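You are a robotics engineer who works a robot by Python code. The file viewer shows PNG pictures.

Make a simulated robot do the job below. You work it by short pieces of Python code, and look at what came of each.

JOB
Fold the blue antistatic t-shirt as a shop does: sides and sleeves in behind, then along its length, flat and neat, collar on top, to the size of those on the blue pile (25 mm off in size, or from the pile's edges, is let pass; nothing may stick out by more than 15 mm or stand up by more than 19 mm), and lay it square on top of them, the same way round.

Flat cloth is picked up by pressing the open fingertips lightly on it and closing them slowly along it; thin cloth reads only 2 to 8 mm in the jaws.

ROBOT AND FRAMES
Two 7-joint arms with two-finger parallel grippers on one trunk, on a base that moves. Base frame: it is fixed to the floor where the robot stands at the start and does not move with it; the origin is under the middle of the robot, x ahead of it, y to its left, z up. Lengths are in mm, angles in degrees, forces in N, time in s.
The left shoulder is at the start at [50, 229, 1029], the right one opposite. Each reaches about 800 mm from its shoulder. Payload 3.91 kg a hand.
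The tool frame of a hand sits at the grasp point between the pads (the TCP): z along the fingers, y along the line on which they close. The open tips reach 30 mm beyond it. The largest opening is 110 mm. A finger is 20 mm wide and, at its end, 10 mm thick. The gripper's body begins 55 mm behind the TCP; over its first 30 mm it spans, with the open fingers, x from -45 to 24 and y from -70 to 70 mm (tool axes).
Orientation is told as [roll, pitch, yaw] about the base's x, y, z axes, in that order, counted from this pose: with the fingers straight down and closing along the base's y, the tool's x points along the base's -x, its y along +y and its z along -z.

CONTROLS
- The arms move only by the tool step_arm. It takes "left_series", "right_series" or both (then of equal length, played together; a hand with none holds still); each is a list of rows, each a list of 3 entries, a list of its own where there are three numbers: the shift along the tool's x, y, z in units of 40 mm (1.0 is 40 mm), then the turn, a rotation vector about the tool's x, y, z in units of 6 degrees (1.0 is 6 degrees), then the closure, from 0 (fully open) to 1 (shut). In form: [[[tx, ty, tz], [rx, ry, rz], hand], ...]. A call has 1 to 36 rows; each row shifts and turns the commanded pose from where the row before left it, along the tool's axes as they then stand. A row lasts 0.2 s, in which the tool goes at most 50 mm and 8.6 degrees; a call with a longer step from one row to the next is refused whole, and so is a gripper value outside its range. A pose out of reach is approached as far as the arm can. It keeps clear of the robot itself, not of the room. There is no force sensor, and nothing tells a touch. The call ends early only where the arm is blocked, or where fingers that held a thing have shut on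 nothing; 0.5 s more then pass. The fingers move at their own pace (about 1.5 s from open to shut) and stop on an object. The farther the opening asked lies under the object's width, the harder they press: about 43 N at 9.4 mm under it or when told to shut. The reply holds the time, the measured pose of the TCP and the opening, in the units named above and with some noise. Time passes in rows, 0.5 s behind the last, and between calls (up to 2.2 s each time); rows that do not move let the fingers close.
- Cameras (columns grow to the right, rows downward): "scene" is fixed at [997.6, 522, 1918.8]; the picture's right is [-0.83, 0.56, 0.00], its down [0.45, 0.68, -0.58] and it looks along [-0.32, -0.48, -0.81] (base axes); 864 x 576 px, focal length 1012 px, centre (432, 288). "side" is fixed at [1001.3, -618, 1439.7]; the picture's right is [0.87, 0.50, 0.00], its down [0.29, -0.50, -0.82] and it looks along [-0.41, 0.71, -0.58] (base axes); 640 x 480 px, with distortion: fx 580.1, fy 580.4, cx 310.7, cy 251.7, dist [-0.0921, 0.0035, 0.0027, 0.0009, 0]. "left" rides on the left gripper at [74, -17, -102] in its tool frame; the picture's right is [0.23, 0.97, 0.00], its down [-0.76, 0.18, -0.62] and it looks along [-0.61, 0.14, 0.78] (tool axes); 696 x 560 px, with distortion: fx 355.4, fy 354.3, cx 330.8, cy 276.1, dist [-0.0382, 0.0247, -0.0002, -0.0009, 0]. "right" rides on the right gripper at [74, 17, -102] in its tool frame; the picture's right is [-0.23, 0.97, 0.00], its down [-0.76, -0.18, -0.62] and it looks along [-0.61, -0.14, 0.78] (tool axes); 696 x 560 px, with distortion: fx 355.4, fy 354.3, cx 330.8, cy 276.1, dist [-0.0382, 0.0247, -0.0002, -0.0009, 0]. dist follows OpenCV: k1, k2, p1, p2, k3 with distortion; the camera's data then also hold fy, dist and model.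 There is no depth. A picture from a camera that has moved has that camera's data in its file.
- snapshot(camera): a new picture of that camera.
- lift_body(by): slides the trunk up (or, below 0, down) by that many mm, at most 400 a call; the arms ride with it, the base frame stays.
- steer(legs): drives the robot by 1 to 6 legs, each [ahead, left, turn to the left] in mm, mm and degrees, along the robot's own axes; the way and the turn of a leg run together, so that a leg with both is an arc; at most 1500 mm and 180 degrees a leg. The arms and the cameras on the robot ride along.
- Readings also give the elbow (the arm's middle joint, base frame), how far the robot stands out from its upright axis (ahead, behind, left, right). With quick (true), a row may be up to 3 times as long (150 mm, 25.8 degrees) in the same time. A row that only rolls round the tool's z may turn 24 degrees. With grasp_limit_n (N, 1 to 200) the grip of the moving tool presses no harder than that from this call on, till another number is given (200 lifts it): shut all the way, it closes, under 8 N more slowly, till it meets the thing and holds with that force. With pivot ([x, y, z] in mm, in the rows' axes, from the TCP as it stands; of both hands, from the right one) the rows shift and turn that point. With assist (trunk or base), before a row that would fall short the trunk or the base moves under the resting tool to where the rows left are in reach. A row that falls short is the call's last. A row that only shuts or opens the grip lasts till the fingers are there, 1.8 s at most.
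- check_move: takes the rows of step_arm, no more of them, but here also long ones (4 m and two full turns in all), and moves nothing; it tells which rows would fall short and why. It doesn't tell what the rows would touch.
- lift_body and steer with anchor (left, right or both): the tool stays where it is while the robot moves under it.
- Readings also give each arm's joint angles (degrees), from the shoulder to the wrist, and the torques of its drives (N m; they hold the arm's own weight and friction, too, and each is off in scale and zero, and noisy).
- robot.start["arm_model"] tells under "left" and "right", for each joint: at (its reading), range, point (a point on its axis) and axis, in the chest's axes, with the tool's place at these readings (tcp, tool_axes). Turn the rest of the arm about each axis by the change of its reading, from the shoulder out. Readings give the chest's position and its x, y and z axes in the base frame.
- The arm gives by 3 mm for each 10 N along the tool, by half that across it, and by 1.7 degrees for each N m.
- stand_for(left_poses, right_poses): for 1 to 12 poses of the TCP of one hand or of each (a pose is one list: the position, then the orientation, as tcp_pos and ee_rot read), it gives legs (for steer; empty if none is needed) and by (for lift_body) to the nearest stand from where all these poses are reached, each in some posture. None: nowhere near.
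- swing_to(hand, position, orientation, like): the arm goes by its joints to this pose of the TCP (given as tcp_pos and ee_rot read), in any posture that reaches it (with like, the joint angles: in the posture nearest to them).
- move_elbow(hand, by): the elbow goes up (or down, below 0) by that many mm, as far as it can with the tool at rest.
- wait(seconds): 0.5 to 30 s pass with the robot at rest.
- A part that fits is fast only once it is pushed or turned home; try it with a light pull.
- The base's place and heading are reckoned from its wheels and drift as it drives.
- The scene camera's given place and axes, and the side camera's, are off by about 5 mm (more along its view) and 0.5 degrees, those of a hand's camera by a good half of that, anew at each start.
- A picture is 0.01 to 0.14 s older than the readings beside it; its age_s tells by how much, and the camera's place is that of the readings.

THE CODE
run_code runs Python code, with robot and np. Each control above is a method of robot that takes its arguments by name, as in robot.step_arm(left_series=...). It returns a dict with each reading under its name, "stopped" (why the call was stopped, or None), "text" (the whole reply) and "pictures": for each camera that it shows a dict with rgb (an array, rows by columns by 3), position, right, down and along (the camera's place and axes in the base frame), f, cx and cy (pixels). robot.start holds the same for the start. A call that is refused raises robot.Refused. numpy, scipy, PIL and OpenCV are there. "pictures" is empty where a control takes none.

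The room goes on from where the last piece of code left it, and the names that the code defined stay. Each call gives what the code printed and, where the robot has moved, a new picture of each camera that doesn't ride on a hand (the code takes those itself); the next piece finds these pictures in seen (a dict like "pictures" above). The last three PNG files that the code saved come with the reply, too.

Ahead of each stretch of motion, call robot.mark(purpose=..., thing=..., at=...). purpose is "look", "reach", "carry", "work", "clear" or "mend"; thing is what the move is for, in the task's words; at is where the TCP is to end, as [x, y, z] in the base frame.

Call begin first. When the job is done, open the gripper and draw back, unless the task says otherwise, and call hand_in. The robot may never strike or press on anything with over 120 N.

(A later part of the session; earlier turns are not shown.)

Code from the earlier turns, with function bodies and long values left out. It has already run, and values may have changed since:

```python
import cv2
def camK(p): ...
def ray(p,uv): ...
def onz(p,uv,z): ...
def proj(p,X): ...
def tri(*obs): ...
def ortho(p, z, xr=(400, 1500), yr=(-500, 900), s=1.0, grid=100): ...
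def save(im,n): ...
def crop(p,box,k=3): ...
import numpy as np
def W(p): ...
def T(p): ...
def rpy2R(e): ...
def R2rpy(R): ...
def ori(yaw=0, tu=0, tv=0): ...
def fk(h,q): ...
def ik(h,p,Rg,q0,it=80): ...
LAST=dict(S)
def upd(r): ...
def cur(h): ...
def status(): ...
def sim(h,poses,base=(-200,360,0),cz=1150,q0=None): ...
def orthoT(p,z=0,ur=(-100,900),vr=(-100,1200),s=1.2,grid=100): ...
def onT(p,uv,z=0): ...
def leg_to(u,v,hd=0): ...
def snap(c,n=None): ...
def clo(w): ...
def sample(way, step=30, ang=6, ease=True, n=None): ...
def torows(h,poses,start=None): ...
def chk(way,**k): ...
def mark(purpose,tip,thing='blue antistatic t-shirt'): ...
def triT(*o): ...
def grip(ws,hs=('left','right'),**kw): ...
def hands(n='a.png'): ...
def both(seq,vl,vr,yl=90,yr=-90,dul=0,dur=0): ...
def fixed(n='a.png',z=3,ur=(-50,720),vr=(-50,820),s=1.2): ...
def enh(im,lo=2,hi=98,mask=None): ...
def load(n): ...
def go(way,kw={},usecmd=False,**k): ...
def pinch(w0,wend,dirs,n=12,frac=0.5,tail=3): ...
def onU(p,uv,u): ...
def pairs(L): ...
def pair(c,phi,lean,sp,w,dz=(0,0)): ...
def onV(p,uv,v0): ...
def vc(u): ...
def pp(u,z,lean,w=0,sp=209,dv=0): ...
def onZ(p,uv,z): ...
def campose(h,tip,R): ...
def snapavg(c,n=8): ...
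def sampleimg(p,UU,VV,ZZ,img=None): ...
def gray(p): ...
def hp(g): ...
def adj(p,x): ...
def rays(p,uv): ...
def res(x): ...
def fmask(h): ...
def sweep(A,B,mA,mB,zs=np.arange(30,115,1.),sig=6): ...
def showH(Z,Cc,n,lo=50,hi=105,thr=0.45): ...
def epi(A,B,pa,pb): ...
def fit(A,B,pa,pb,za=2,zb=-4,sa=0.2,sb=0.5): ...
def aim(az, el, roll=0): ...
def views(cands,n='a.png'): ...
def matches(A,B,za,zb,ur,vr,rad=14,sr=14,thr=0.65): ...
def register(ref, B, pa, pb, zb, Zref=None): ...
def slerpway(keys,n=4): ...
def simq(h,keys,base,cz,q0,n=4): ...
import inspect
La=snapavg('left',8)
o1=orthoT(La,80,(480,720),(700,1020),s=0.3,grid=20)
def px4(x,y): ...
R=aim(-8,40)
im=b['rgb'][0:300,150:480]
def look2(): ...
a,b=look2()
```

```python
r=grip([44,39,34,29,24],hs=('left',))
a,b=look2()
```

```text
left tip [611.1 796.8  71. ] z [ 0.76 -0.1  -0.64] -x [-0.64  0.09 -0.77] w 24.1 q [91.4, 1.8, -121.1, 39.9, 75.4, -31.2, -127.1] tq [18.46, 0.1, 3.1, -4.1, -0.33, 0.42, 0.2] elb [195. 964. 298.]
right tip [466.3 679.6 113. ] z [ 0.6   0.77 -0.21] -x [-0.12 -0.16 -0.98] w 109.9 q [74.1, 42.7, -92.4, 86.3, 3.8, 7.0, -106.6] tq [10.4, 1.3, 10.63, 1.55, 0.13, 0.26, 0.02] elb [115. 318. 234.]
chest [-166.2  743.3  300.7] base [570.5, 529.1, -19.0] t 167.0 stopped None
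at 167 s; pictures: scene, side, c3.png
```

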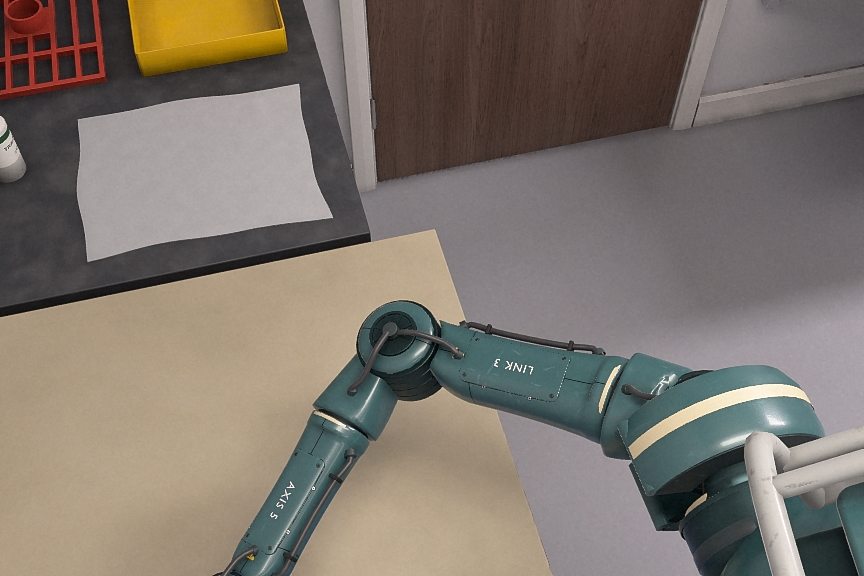

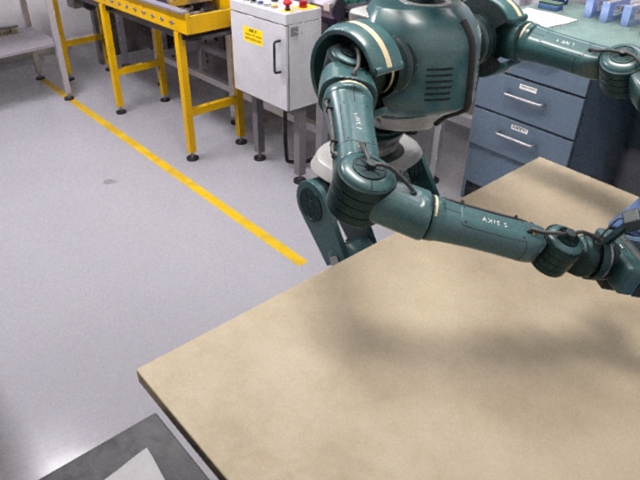

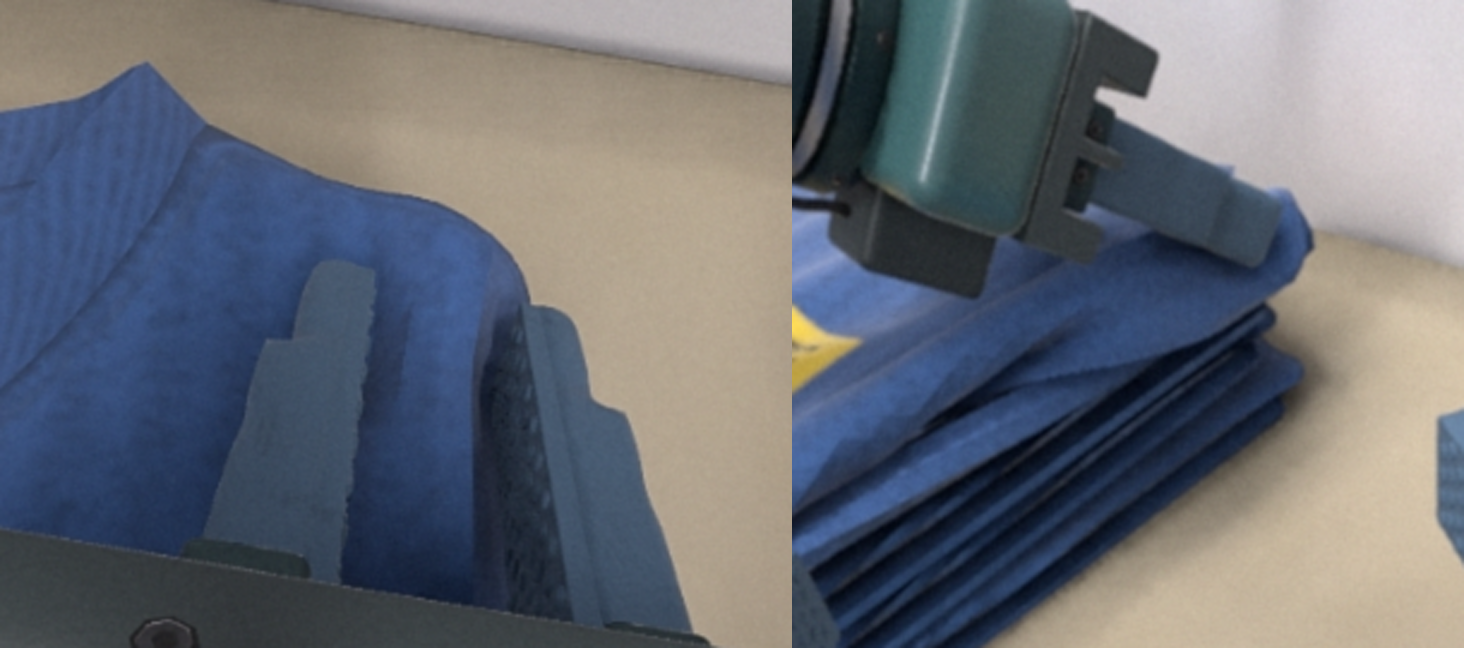

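```python
r=grip([19,14,9,4,0,0],hs=('left',))
a,b=look2()
```

```text
left tip [610.8 796.5  71.4] z [ 0.76 -0.11 -0.64] -x [-0.63  0.09 -0.77] w 6.8 q [91.5, 1.9, -121.2, 40.2, 75.1, -31.1, -126.6] tq [18.19, -0.38, 3.29, -4.11, -0.36, 0.35, 0.22] elb [195. 965. 298.]
right tip [466.2 679.6 113. ] z [ 0.6   0.77 -0.21] -x [-0.12 -0.16 -0.98] w 109.9 q [74.1, 42.7, -92.4, 86.3, 3.8, 7.0, -106.6] tq [10.18, 1.12, 10.51, 1.54, 0.12, 0.28, 0.0] elb [115. 318. 234.]
chest [-166.3  743.3  300.7] base [570.5, 529.1, -19.0] t 174.0 stopped None
at 174 s; pictures: scene, side, c3.png
```

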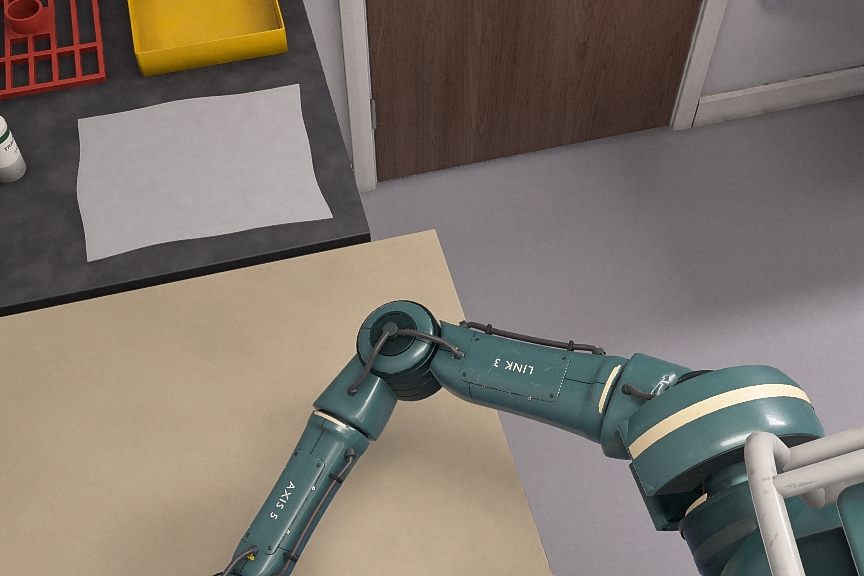

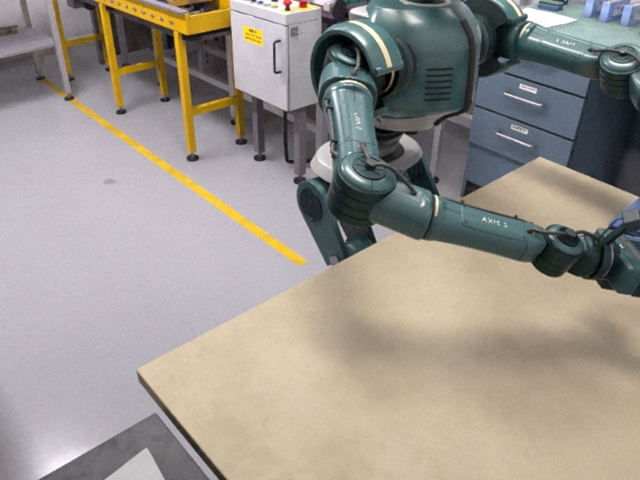

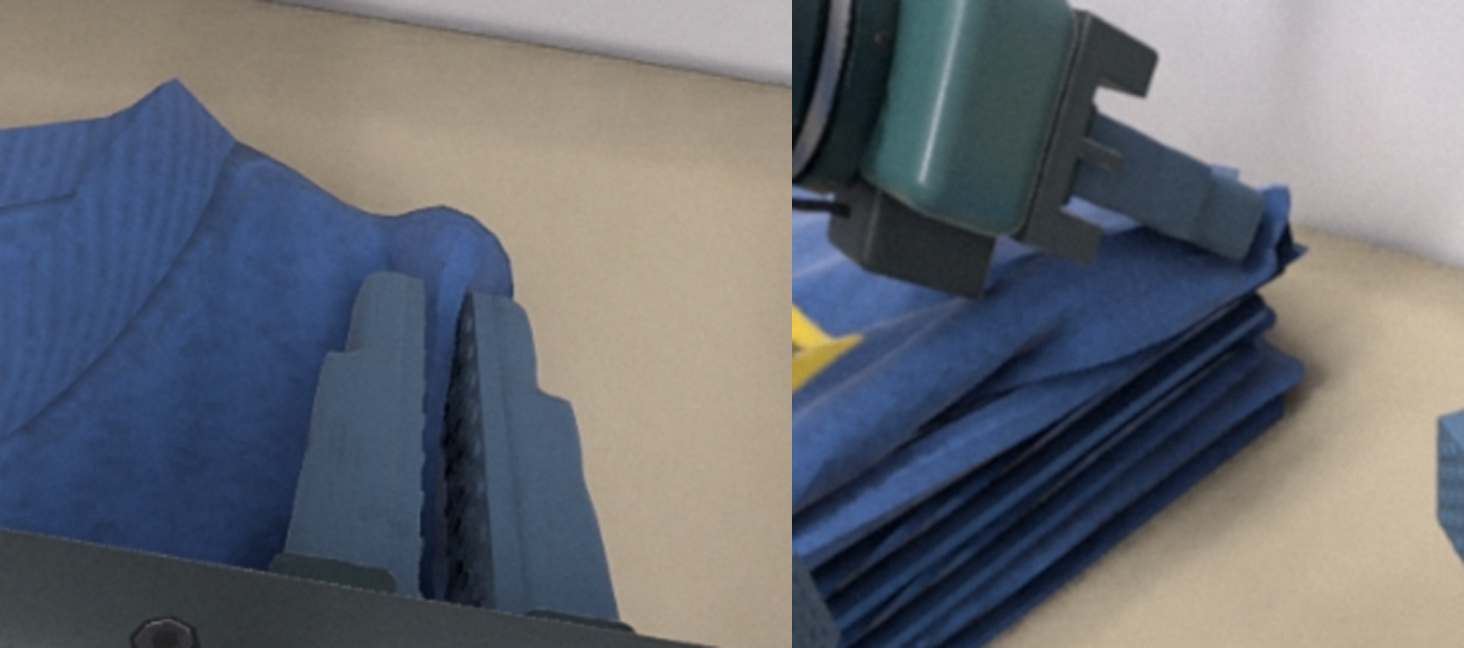

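```python
mark('mend',(590,805,125))
r=go({'left':[((606,798,100),R,1.0),((592,804,125),R,1.0)]},usecmd=True)
a,b=look2()
save(np.hstack([a['rgb'],b['rgb']]),'c1.png')
```

```text
left tip [591.9 805.  124.3] z [ 0.76 -0.1  -0.64] -x [-0.64  0.09 -0.77] w 6.8 q [100.8, 7.9, -122.4, 54.6, 73.4, -35.1, -120.1] tq [18.68, -0.36, 4.04, -4.71, -0.35, 0.5, 0.26] elb [190. 997. 348.]
right tip [466.3 679.7 112.9] z [ 0.6   0.77 -0.21] -x [-0.12 -0.16 -0.98] w 109.9 q [74.2, 42.7, -92.5, 86.3, 3.8, 7.0, -106.5] tq [10.49, 1.61, 10.62, 1.81, 0.12, 0.21, -0.01] elb [115. 318. 234.]
chest [-166.2  743.3  300.3] base [570.5, 529.1, -19.0] t 175.4 stopped None
at 177 s; pictures: scene, side, c3.png, c1.png
```

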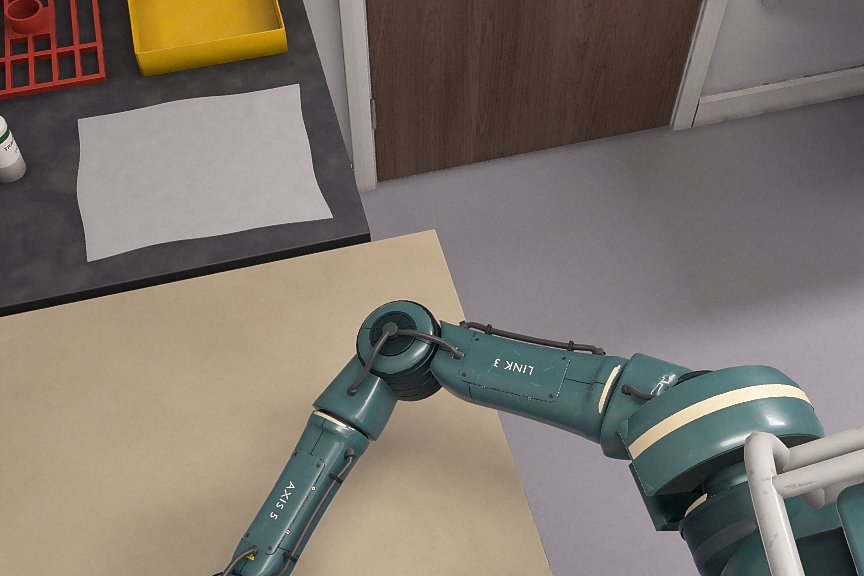

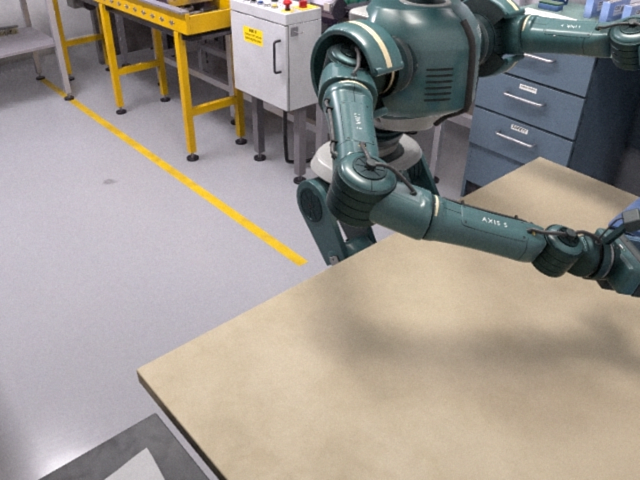

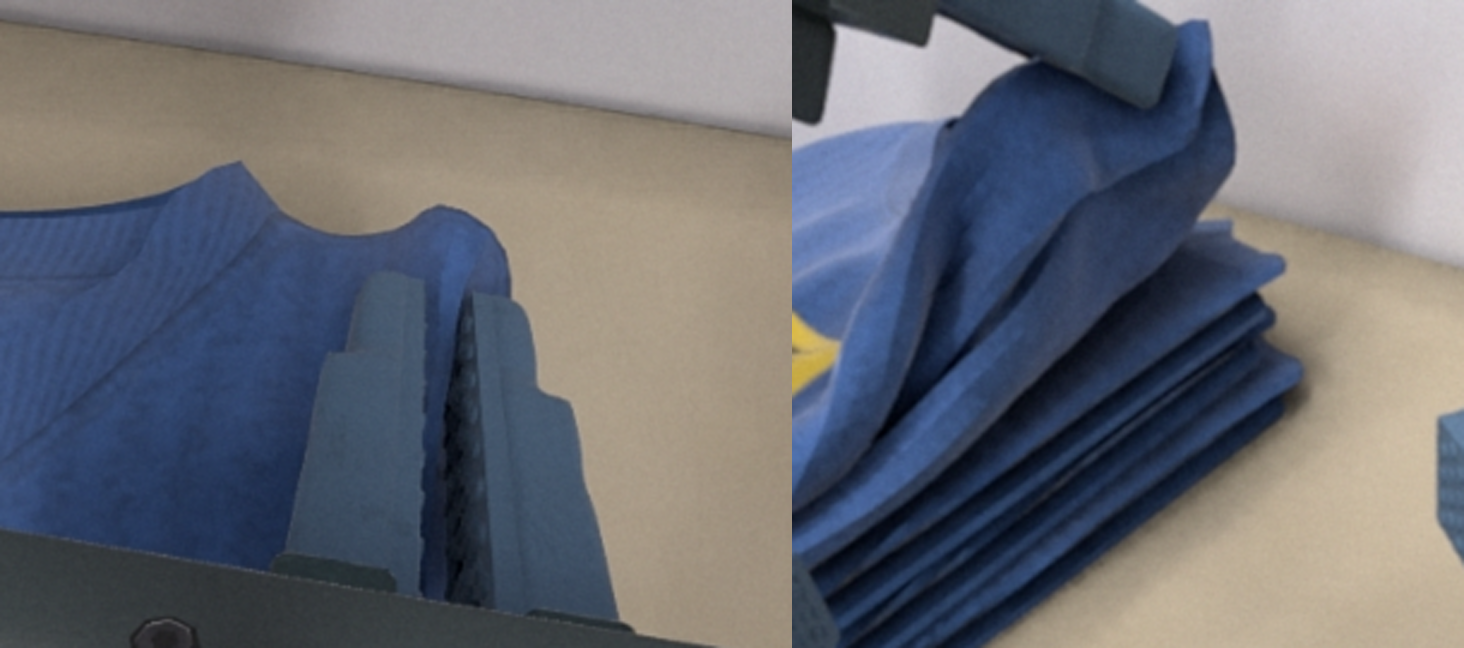

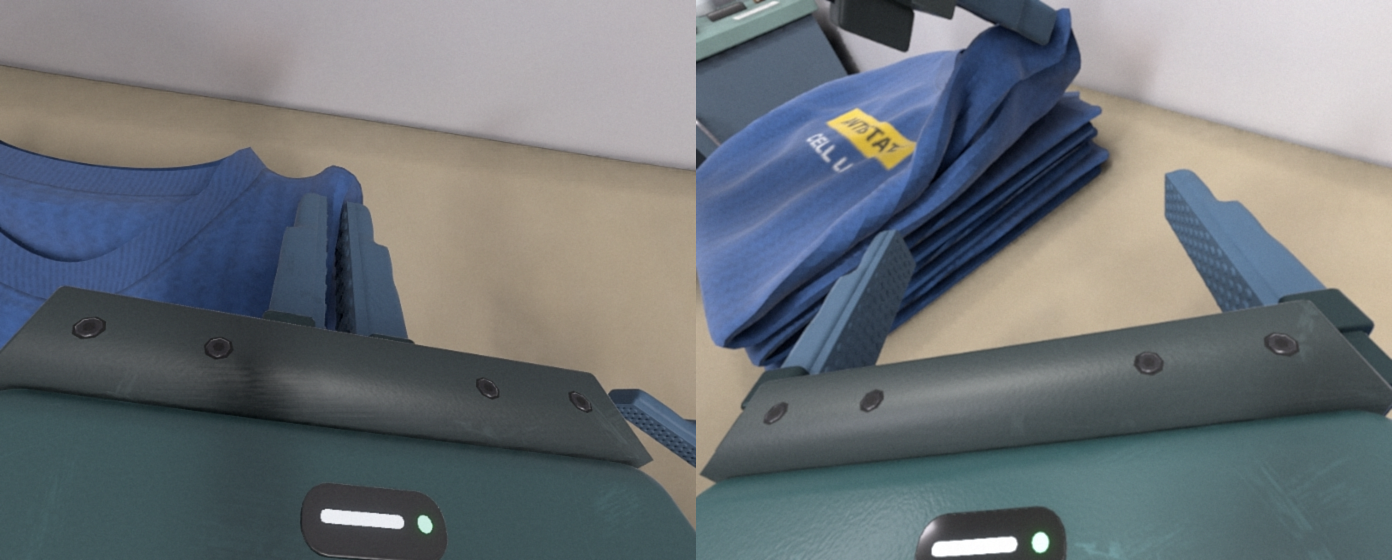

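```python
qL=LAST['left_joints'] if 'left_joints' in LAST else None
print([k for k in LAST.keys()])
chk({'right':[((540,760,150),aim(15,38),clo(50)),((605,797,66),aim(12,40),clo(50))]})
wy={'left':[((545,850,185),aim(15,46),1.0),((430,935,235),aim(50,55),1.0)],
    'right':[((480,685,135),aim(38,25),clo(80)),((520,705,150),aim(15,40),clo(50))]}
chk(wy)
```

```text
['stopped', 'text', 'time_s', 'left_tcp_pos', 'left_ee_rot', 'left_grip_width', 'left_joint angles', 'left_joint torques', 'left_elbow', 'right_tcp_pos', 'right_ee_rot', 'right_grip_width', 'right_joint angles', 'right_joint torques', 'right_elbow', 'trunk travel left (down, up)', 'robot x, y, heading', 'stands out', 'chest position', 'chest axes', 'pictures', 'arm_model', "left joints allow a turn about the tool's z of", "right joints allow a turn about the tool's z of", 'left hand out of reach, approached as far as the arm can', 'stopped in leg 1']
13 rows: right hand would fall short: row 9, 10, 11, 12, 13 (row 9: the arm would meet the other arm; short by 14.0 mm and 2.0 degrees; the last pose is in reach with the trunk moved by -150.0 mm; with assist the robot looks for a place from which the rows are in reach)
12 rows: every row is in reach
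at 177 s; pictures: scene, side
```

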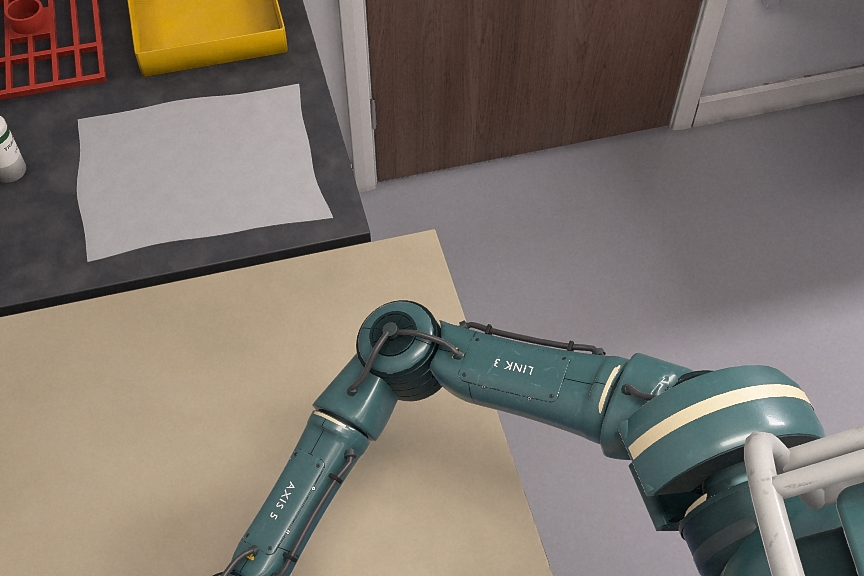

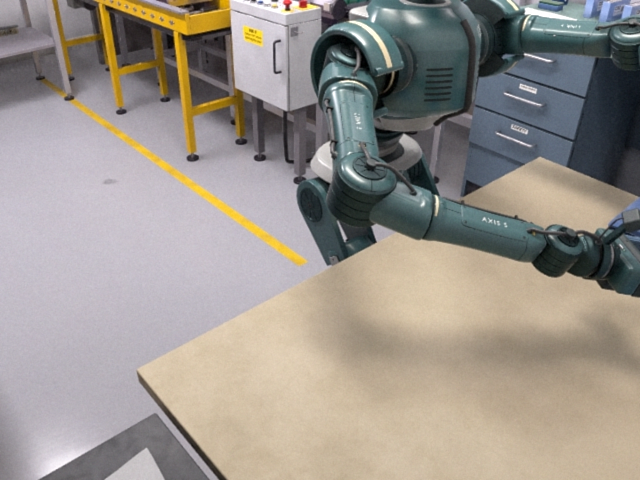

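```python
wy={'left':[((545,850,185),aim(15,46),1.0),((470,950,230),aim(45,53),1.0),((420,1015,230),aim(60,55),1.0),((420,1015,230),aim(60,55),1.0)],
    'right':[((480,685,135),aim(38,25),clo(80)),((520,730,150),aim(20,36),clo(50)),((560,775,135),aim(14,40),clo(50)),((607,797,66),aim(12,40),clo(50))]}
chk(wy)
qr=simq('right',[cur('right')]+[(np.array(k[0],float),k[1]) for k in wy['right']],(-166,743,0),300,LAST['right_joint angles'])
```

```text
17 rows: right hand would fall short: row 17 (row 17: the arm is stretched; short by 9.0 mm and 0.0 degrees; the last pose is in reach with the trunk moved by -100.0 mm; with assist the robot looks for a place from which the rows are in reach)
right [480. 685. 135.] [ 101.   35. -119.   93.   20.  -15.  -95.] 0.0 0.0 elbow [144. 349. 341.]
right [520. 730. 150.] [ 114.   11. -133.   80.   58.  -27.  -97.] 0.0 0.0 elbow [170. 472. 413.]
right [560. 775. 135.] [ 107.   -3. -132.   56.   83.  -31. -116.] 0.0 0.0 elbow [183. 547. 377.]
right [607. 797.  66.] [  83.  -21. -123.    7.   97.  -32. -151.] 5.0 0.7 elbow [165. 638. 252.]
at 177 s; pictures: scene, side
```

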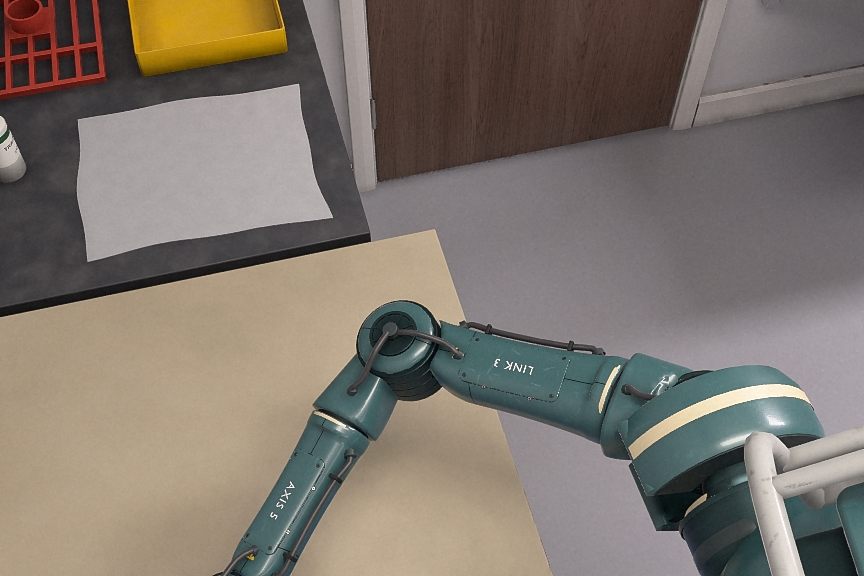

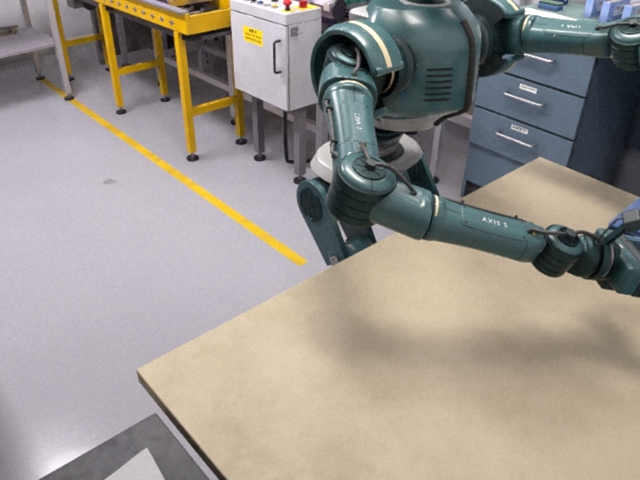

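```python
mark('mend',(430,1020,235))
wy={'left':[((545,850,185),aim(15,46),1.0),((430,935,235),aim(50,55),1.0)],
    'right':[((480,680,135),aim(38,25),clo(80)),((535,700,160),aim(14,40),clo(50))]}
r=go(wy)
r=upd(robot.steer(legs=[leg_to(-168,830)])); print(r['stopped']); status()
a,b=snapavg('left',4),snapavg('right',4)
save(np.hstack([a['rgb'],b['rgb']]),'c1.png')
save(orthoT(b,66,(480,720),(680,960),s=0.3,grid=20),'c2.png')
```

```text
left tip [430.6 934.9 234.8] z [ 0.37  0.44 -0.82] -x [-0.53 -0.62 -0.57] w 6.1 q [124.0, 17.7, -122.1, 78.8, 91.5, -85.7, -77.3] tq [15.23, -0.52, 4.31, -5.11, -0.63, -0.2, 0.2] elb [ 139. 1049.  460.]
right tip [535.5 700.2 159.3] z [ 0.74  0.19 -0.65] -x [-0.63 -0.15 -0.76] w 51.7 q [110.3, 14.0, -123.8, 74.5, 69.9, -36.0, -113.0] tq [12.09, 0.56, 7.88, -3.69, -0.69, 0.41, 0.06] elb [173. 454. 396.]
chest [-166.1  743.4  300.3] base [570.5, 529.1, -19.0] t 179.8 stopped None
None
left tip [ 429.5 1017.2  234.7] z [ 0.37  0.44 -0.82] -x [-0.53 -0.63 -0.57] w 6.1 q [123.9, 17.6, -122.0, 78.7, 91.6, -86.0, -76.9] tq [16.17, -0.37, 4.32, -4.9, -0.68, -0.17, 0.22] elb [ 140. 1133.  459.]
right tip [534.  782.5 159.5] z [ 0.74  0.18 -0.64] -x [-0.63 -0.15 -0.76] w 51.7 q [110.3, 14.0, -123.8, 74.5, 69.8, -35.9, -112.9] tq [11.76, 1.05, 8.29, -3.79, -0.59, 0.3, 0.01] elb [170. 538. 396.]
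chest [-167.3  828.1  300.2] base [596.2, 607.4, -19.4] t 181.7 stopped None
at 182 s; pictures: scene, side, c1.png, c2.png
```

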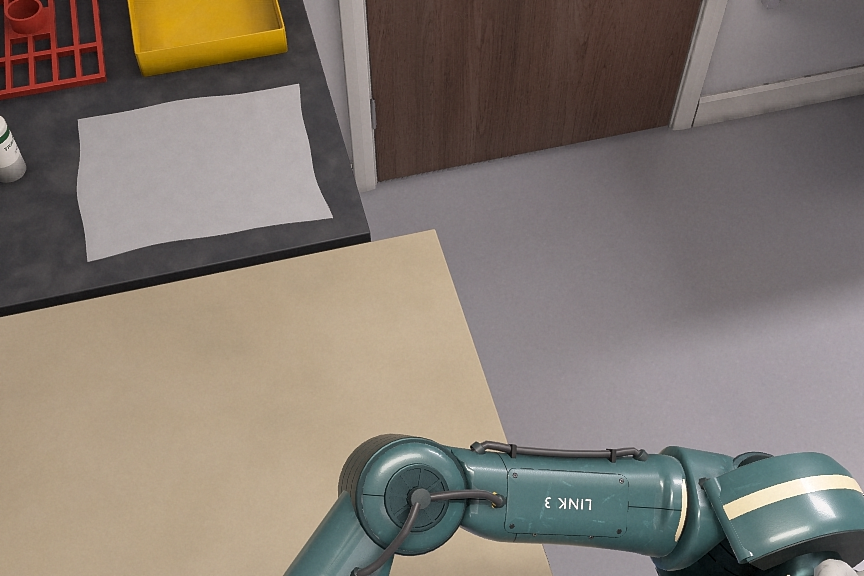

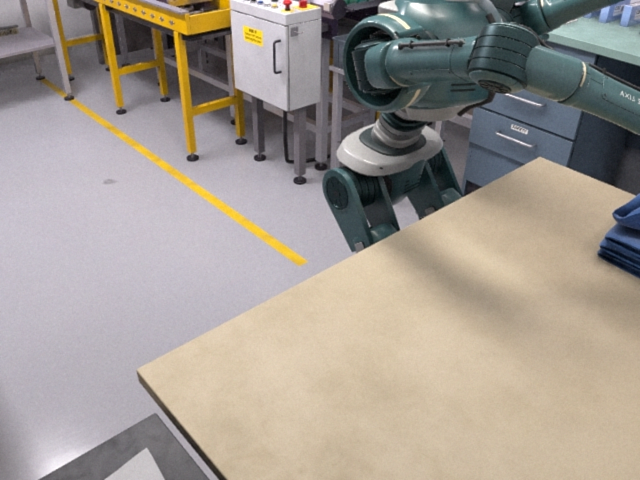

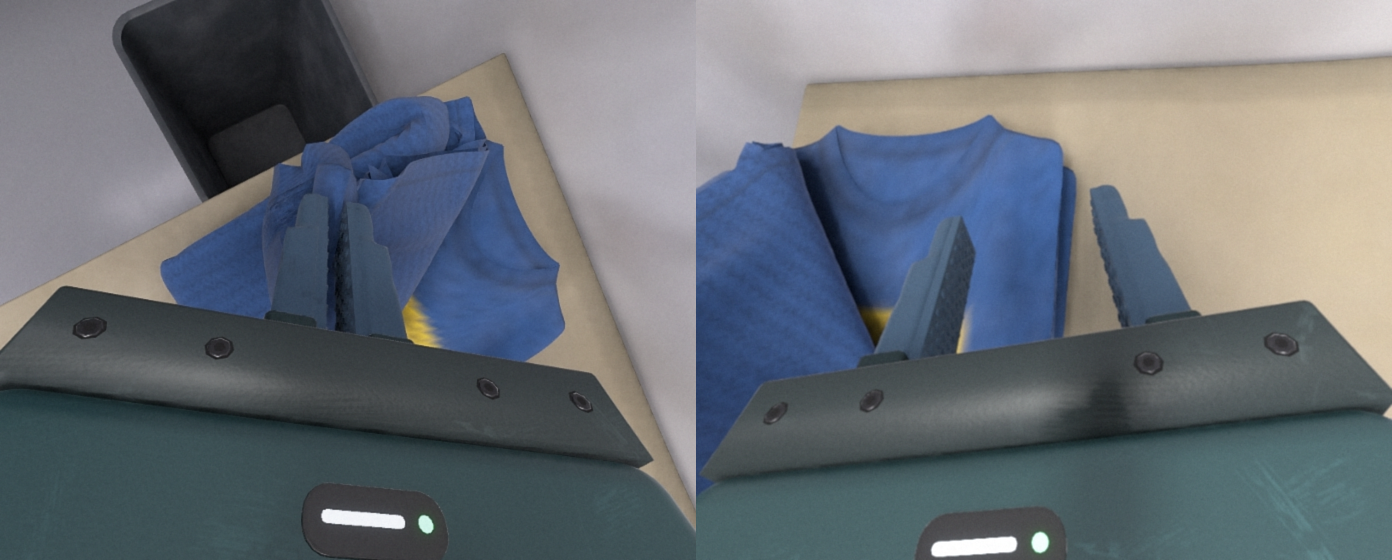

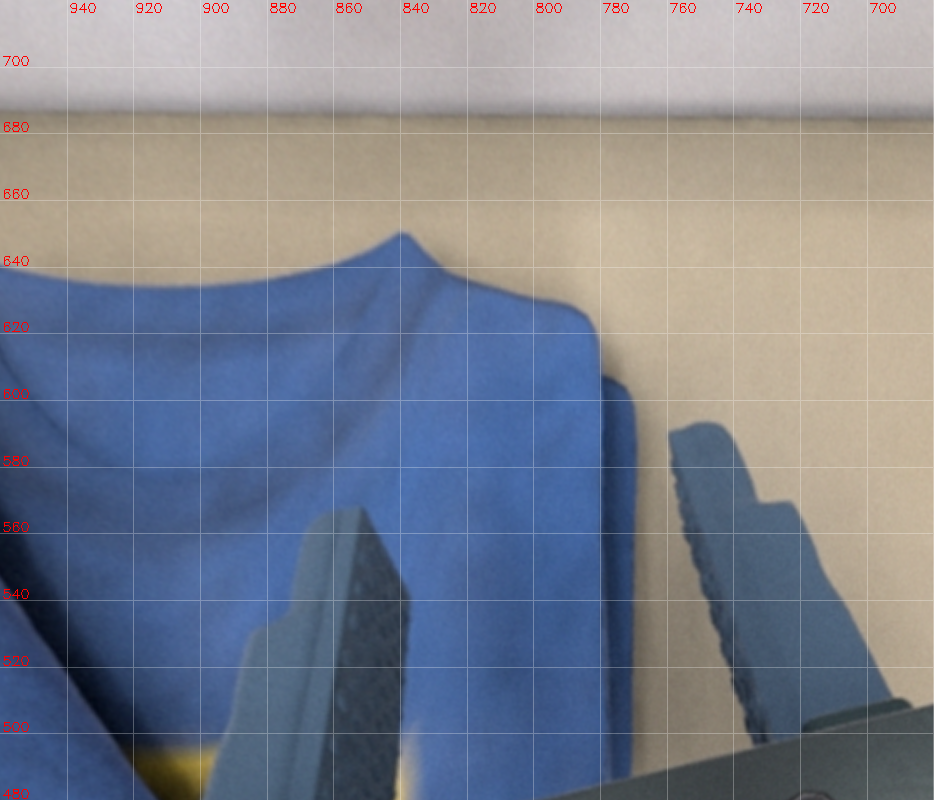

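```python
a,b=snapavg('left',8),snapavg('right',8)
La,Ra=a,b
def gam(im,g=0.7): return (255*(im/255.)**g).astype(np.uint8)
save(gam(cv2.resize(a['rgb'][60:380,140:580],None,fx=3,fy=3,interpolation=cv2.INTER_CUBIC)),'c1.png')
save(gam(cv2.resize(b['rgb'][100:480,0:300],None,fx=3,fy=3,interpolation=cv2.INTER_CUBIC)),'c2.png')
s=snapavg('side',8)
save(gam(cv2.resize(s['rgb'][170:300,560:640],None,fx=7,fy=7,interpolation=cv2.INTER_CUBIC)),'c3.png')
```

```text
at 182 s; pictures: c1.png, c2.png, c3.png
```

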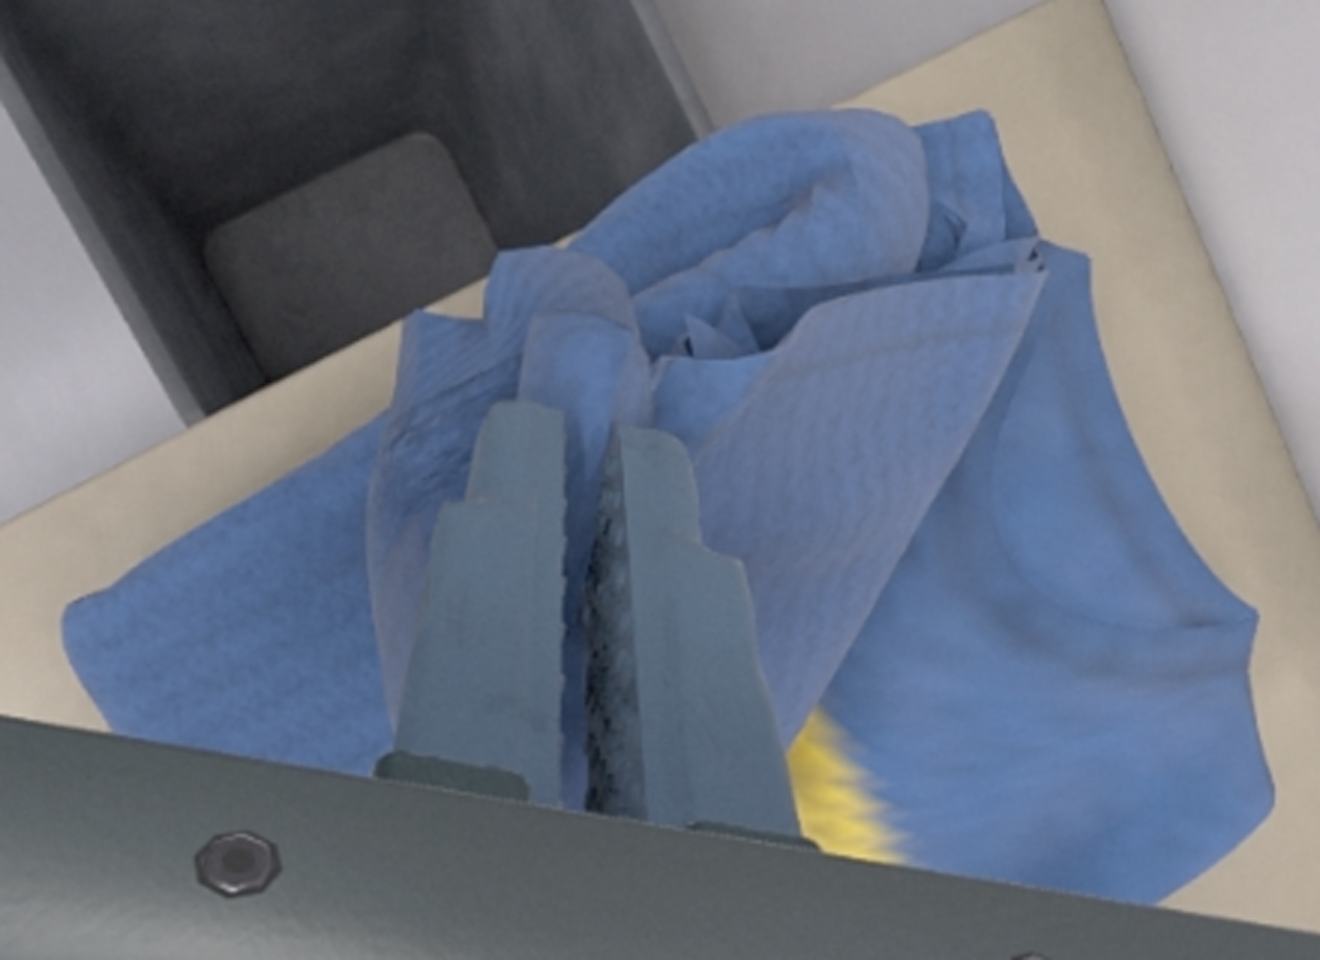

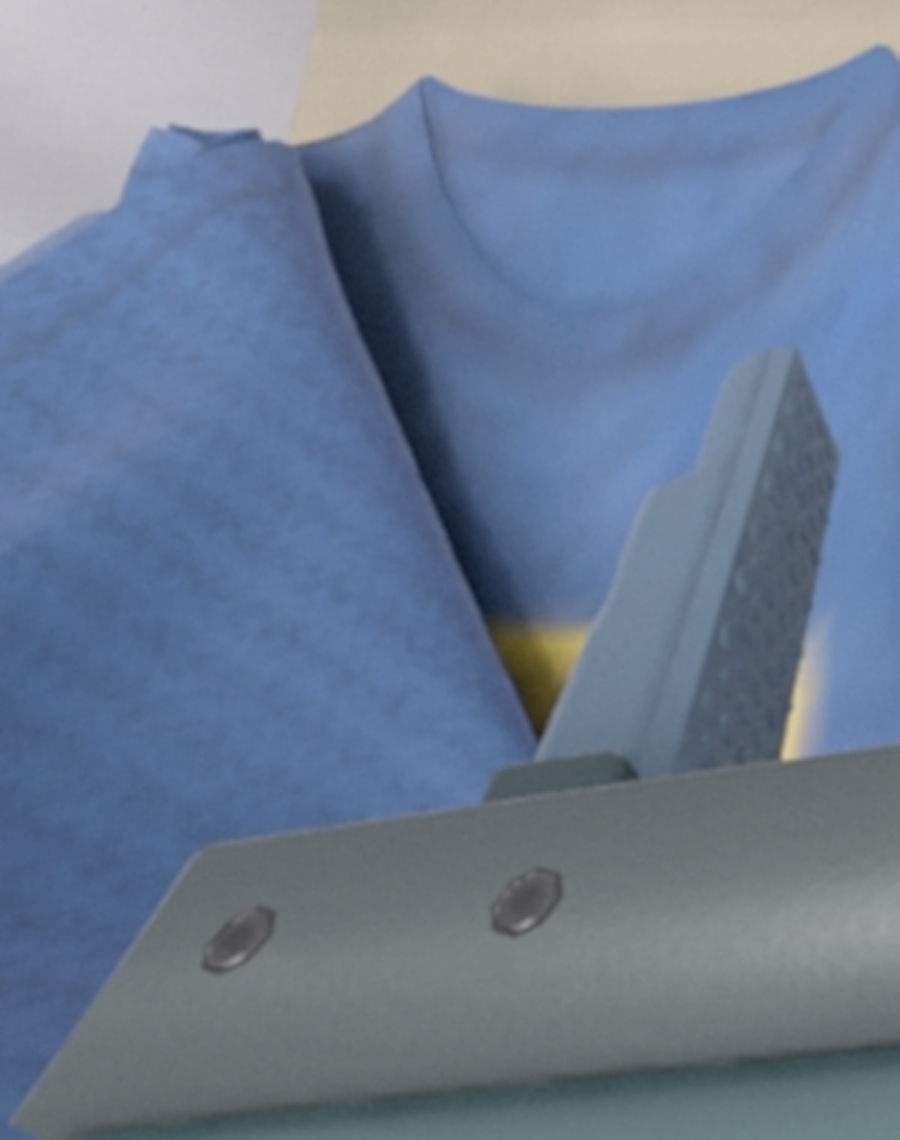

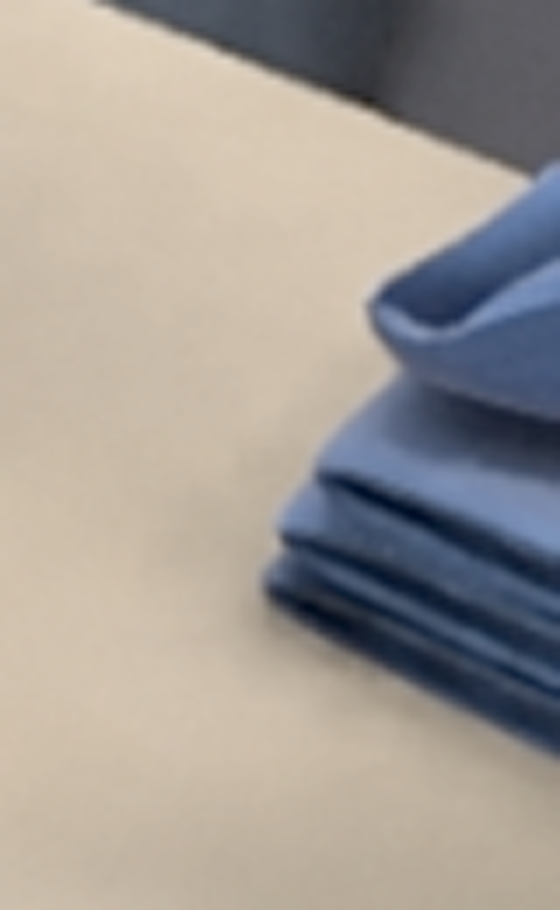

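```python
for bv in (828,800,785):
    print('base v',bv)
    keys=[cur('left'),(np.array([520,900,200.]),aim(20,47)),(np.array([595,805,125.]),aim(-8,40)),(np.array([608,795,73.]),aim(-8,40))]
    keys[0]=(keys[0][0]+[0,bv-828,0],keys[0][1])
    simq('left',keys,(-167,bv,0),300,LAST['left_joint angles'])
    keys=[cur('right'),(np.array([607,797,66.]),aim(12,40))]
    keys[0]=(keys[0][0]+[0,bv-828,0],keys[0][1])
    simq('right',keys,(-167,bv,0),300,LAST['right_joint angles'])
# triangulate visible hem points
def pl(x,y): return (140+x/3,60+y/3)
def pr(x,y): return (x/3,100+y/3)
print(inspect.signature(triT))
```

```text
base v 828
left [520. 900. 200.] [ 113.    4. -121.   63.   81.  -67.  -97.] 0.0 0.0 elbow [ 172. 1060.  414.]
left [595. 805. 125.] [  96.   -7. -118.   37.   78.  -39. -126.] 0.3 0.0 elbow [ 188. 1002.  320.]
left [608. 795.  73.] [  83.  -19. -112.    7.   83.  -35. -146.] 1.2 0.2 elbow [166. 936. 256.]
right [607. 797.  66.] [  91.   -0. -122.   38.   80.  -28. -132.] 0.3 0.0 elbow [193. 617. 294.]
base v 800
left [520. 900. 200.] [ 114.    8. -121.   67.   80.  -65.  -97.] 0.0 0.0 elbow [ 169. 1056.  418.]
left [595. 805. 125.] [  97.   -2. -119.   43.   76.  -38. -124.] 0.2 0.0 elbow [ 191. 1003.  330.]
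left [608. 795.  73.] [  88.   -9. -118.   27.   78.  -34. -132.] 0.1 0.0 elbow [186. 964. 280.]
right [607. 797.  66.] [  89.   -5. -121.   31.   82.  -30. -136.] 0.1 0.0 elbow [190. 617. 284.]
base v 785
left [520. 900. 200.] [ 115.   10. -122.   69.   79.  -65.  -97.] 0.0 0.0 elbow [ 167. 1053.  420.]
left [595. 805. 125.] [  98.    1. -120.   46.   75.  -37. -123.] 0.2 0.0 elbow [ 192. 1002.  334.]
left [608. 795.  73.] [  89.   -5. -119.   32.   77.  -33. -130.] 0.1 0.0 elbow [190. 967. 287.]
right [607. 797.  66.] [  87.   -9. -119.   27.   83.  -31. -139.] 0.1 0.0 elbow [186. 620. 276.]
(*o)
at 182 s; pictures: none, as the robot has not moved
```

```python
mark('mend',(606,794,76))
r=upd(robot.steer(legs=[leg_to(-167,795)])); print(r['stopped']); status()
R=aim(-8,40)
wy={'left':[((490,925,215),aim(28,49),1.0),((565,835,160),aim(0,42),1.0),((600,798,110),R,1.0)],
    'right':[((525,705,150),aim(28,32),clo(70)),((520,680,125),aim(46,18),clo(100)),((520,675,118),aim(54,12),clo(110))]}
chk(wy)
```

```text
None
left tip [429.9 990.4 234.8] z [ 0.37  0.44 -0.82] -x [-0.52 -0.63 -0.57] w 6.1 q [124.0, 17.6, -122.1, 78.7, 91.6, -86.0, -76.9] tq [15.42, 0.02, 4.51, -4.94, -0.62, -0.17, 0.2] elb [ 139. 1104.  460.]
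right tip [535.3 755.8 159.4] z [ 0.74  0.19 -0.64] -x [-0.63 -0.15 -0.76] w 51.7 q [110.3, 14.0, -123.8, 74.5, 69.8, -35.9, -112.9] tq [11.98, 0.67, 7.94, -4.27, -0.57, 0.3, -0.03] elb [173. 511. 396.]
chest [-166.3  798.3  300.5] base [588.9, 577.2, -19.3] t 183.0 stopped None
13 rows: every row is in reach
at 183 s; pictures: scene, side
```

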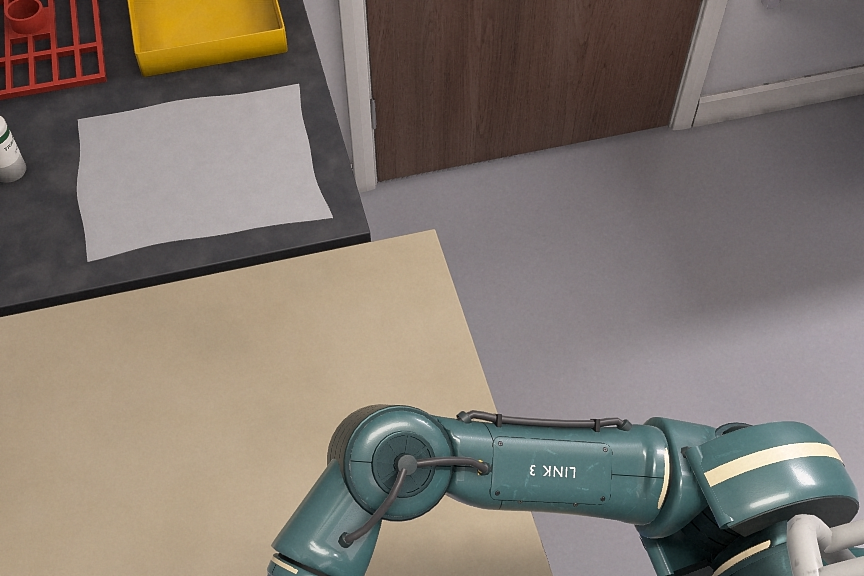

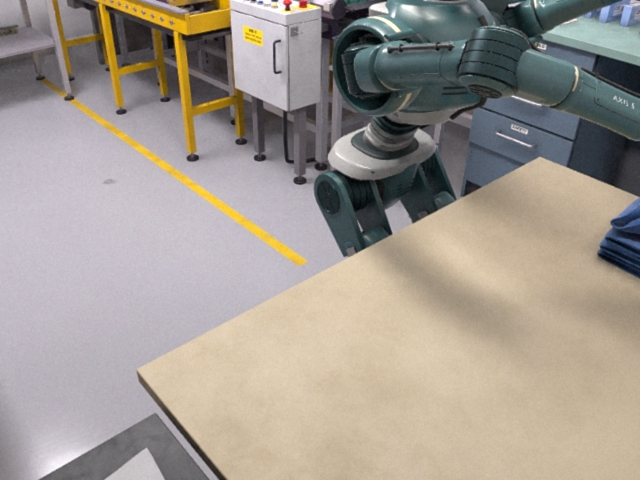

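```python
wy['right'][-1]=((525,675,112),aim(54,8),clo(110))
r=go(wy)
def look3(rb=(0,300,150,480),sc=2.6):
    a,b=snapavg('left',6),snapavg('right',6)
    i1=cv2.resize(a['rgb'][60:360,150:480],None,fx=sc,fy=sc,interpolation=cv2.INTER_CUBIC)
    i2=cv2.resize(b['rgb'][rb[0]:rb[1],rb[2]:rb[3]],None,fx=sc,fy=sc,interpolation=cv2.INTER_CUBIC)
    save(np.hstack([a['rgb'],b['rgb']]),'c1.png'); save(gam(np.hstack([i1,i2])),'c3.png'); return a,b
a,b=look3()
```

```text
left tip [598.9 798.1 109.8] z [ 0.76 -0.1  -0.64] -x [-0.64  0.09 -0.76] w 6.0 q [94.7, -3.6, -118.9, 39.4, 76.2, -37.3, -125.3] tq [18.67, 0.1, 3.23, -4.3, -0.48, 0.51, 0.23] elb [192. 990. 316.]
right tip [525.2 675.6 112.4] z [ 0.58  0.8  -0.14] -x [-0.09 -0.12 -0.99] w 108.2 q [85.5, 36.0, -114.6, 62.7, 37.3, 32.5, -126.2] tq [11.22, 0.77, 9.17, -1.16, 0.54, 0.54, -0.03] elb [143. 402. 272.]
chest [-166.3  798.3  300.7] base [588.8, 577.0, -19.3] t 186.7 stopped None
at 187 s; pictures: scene, side, c1.png, c3.png
```

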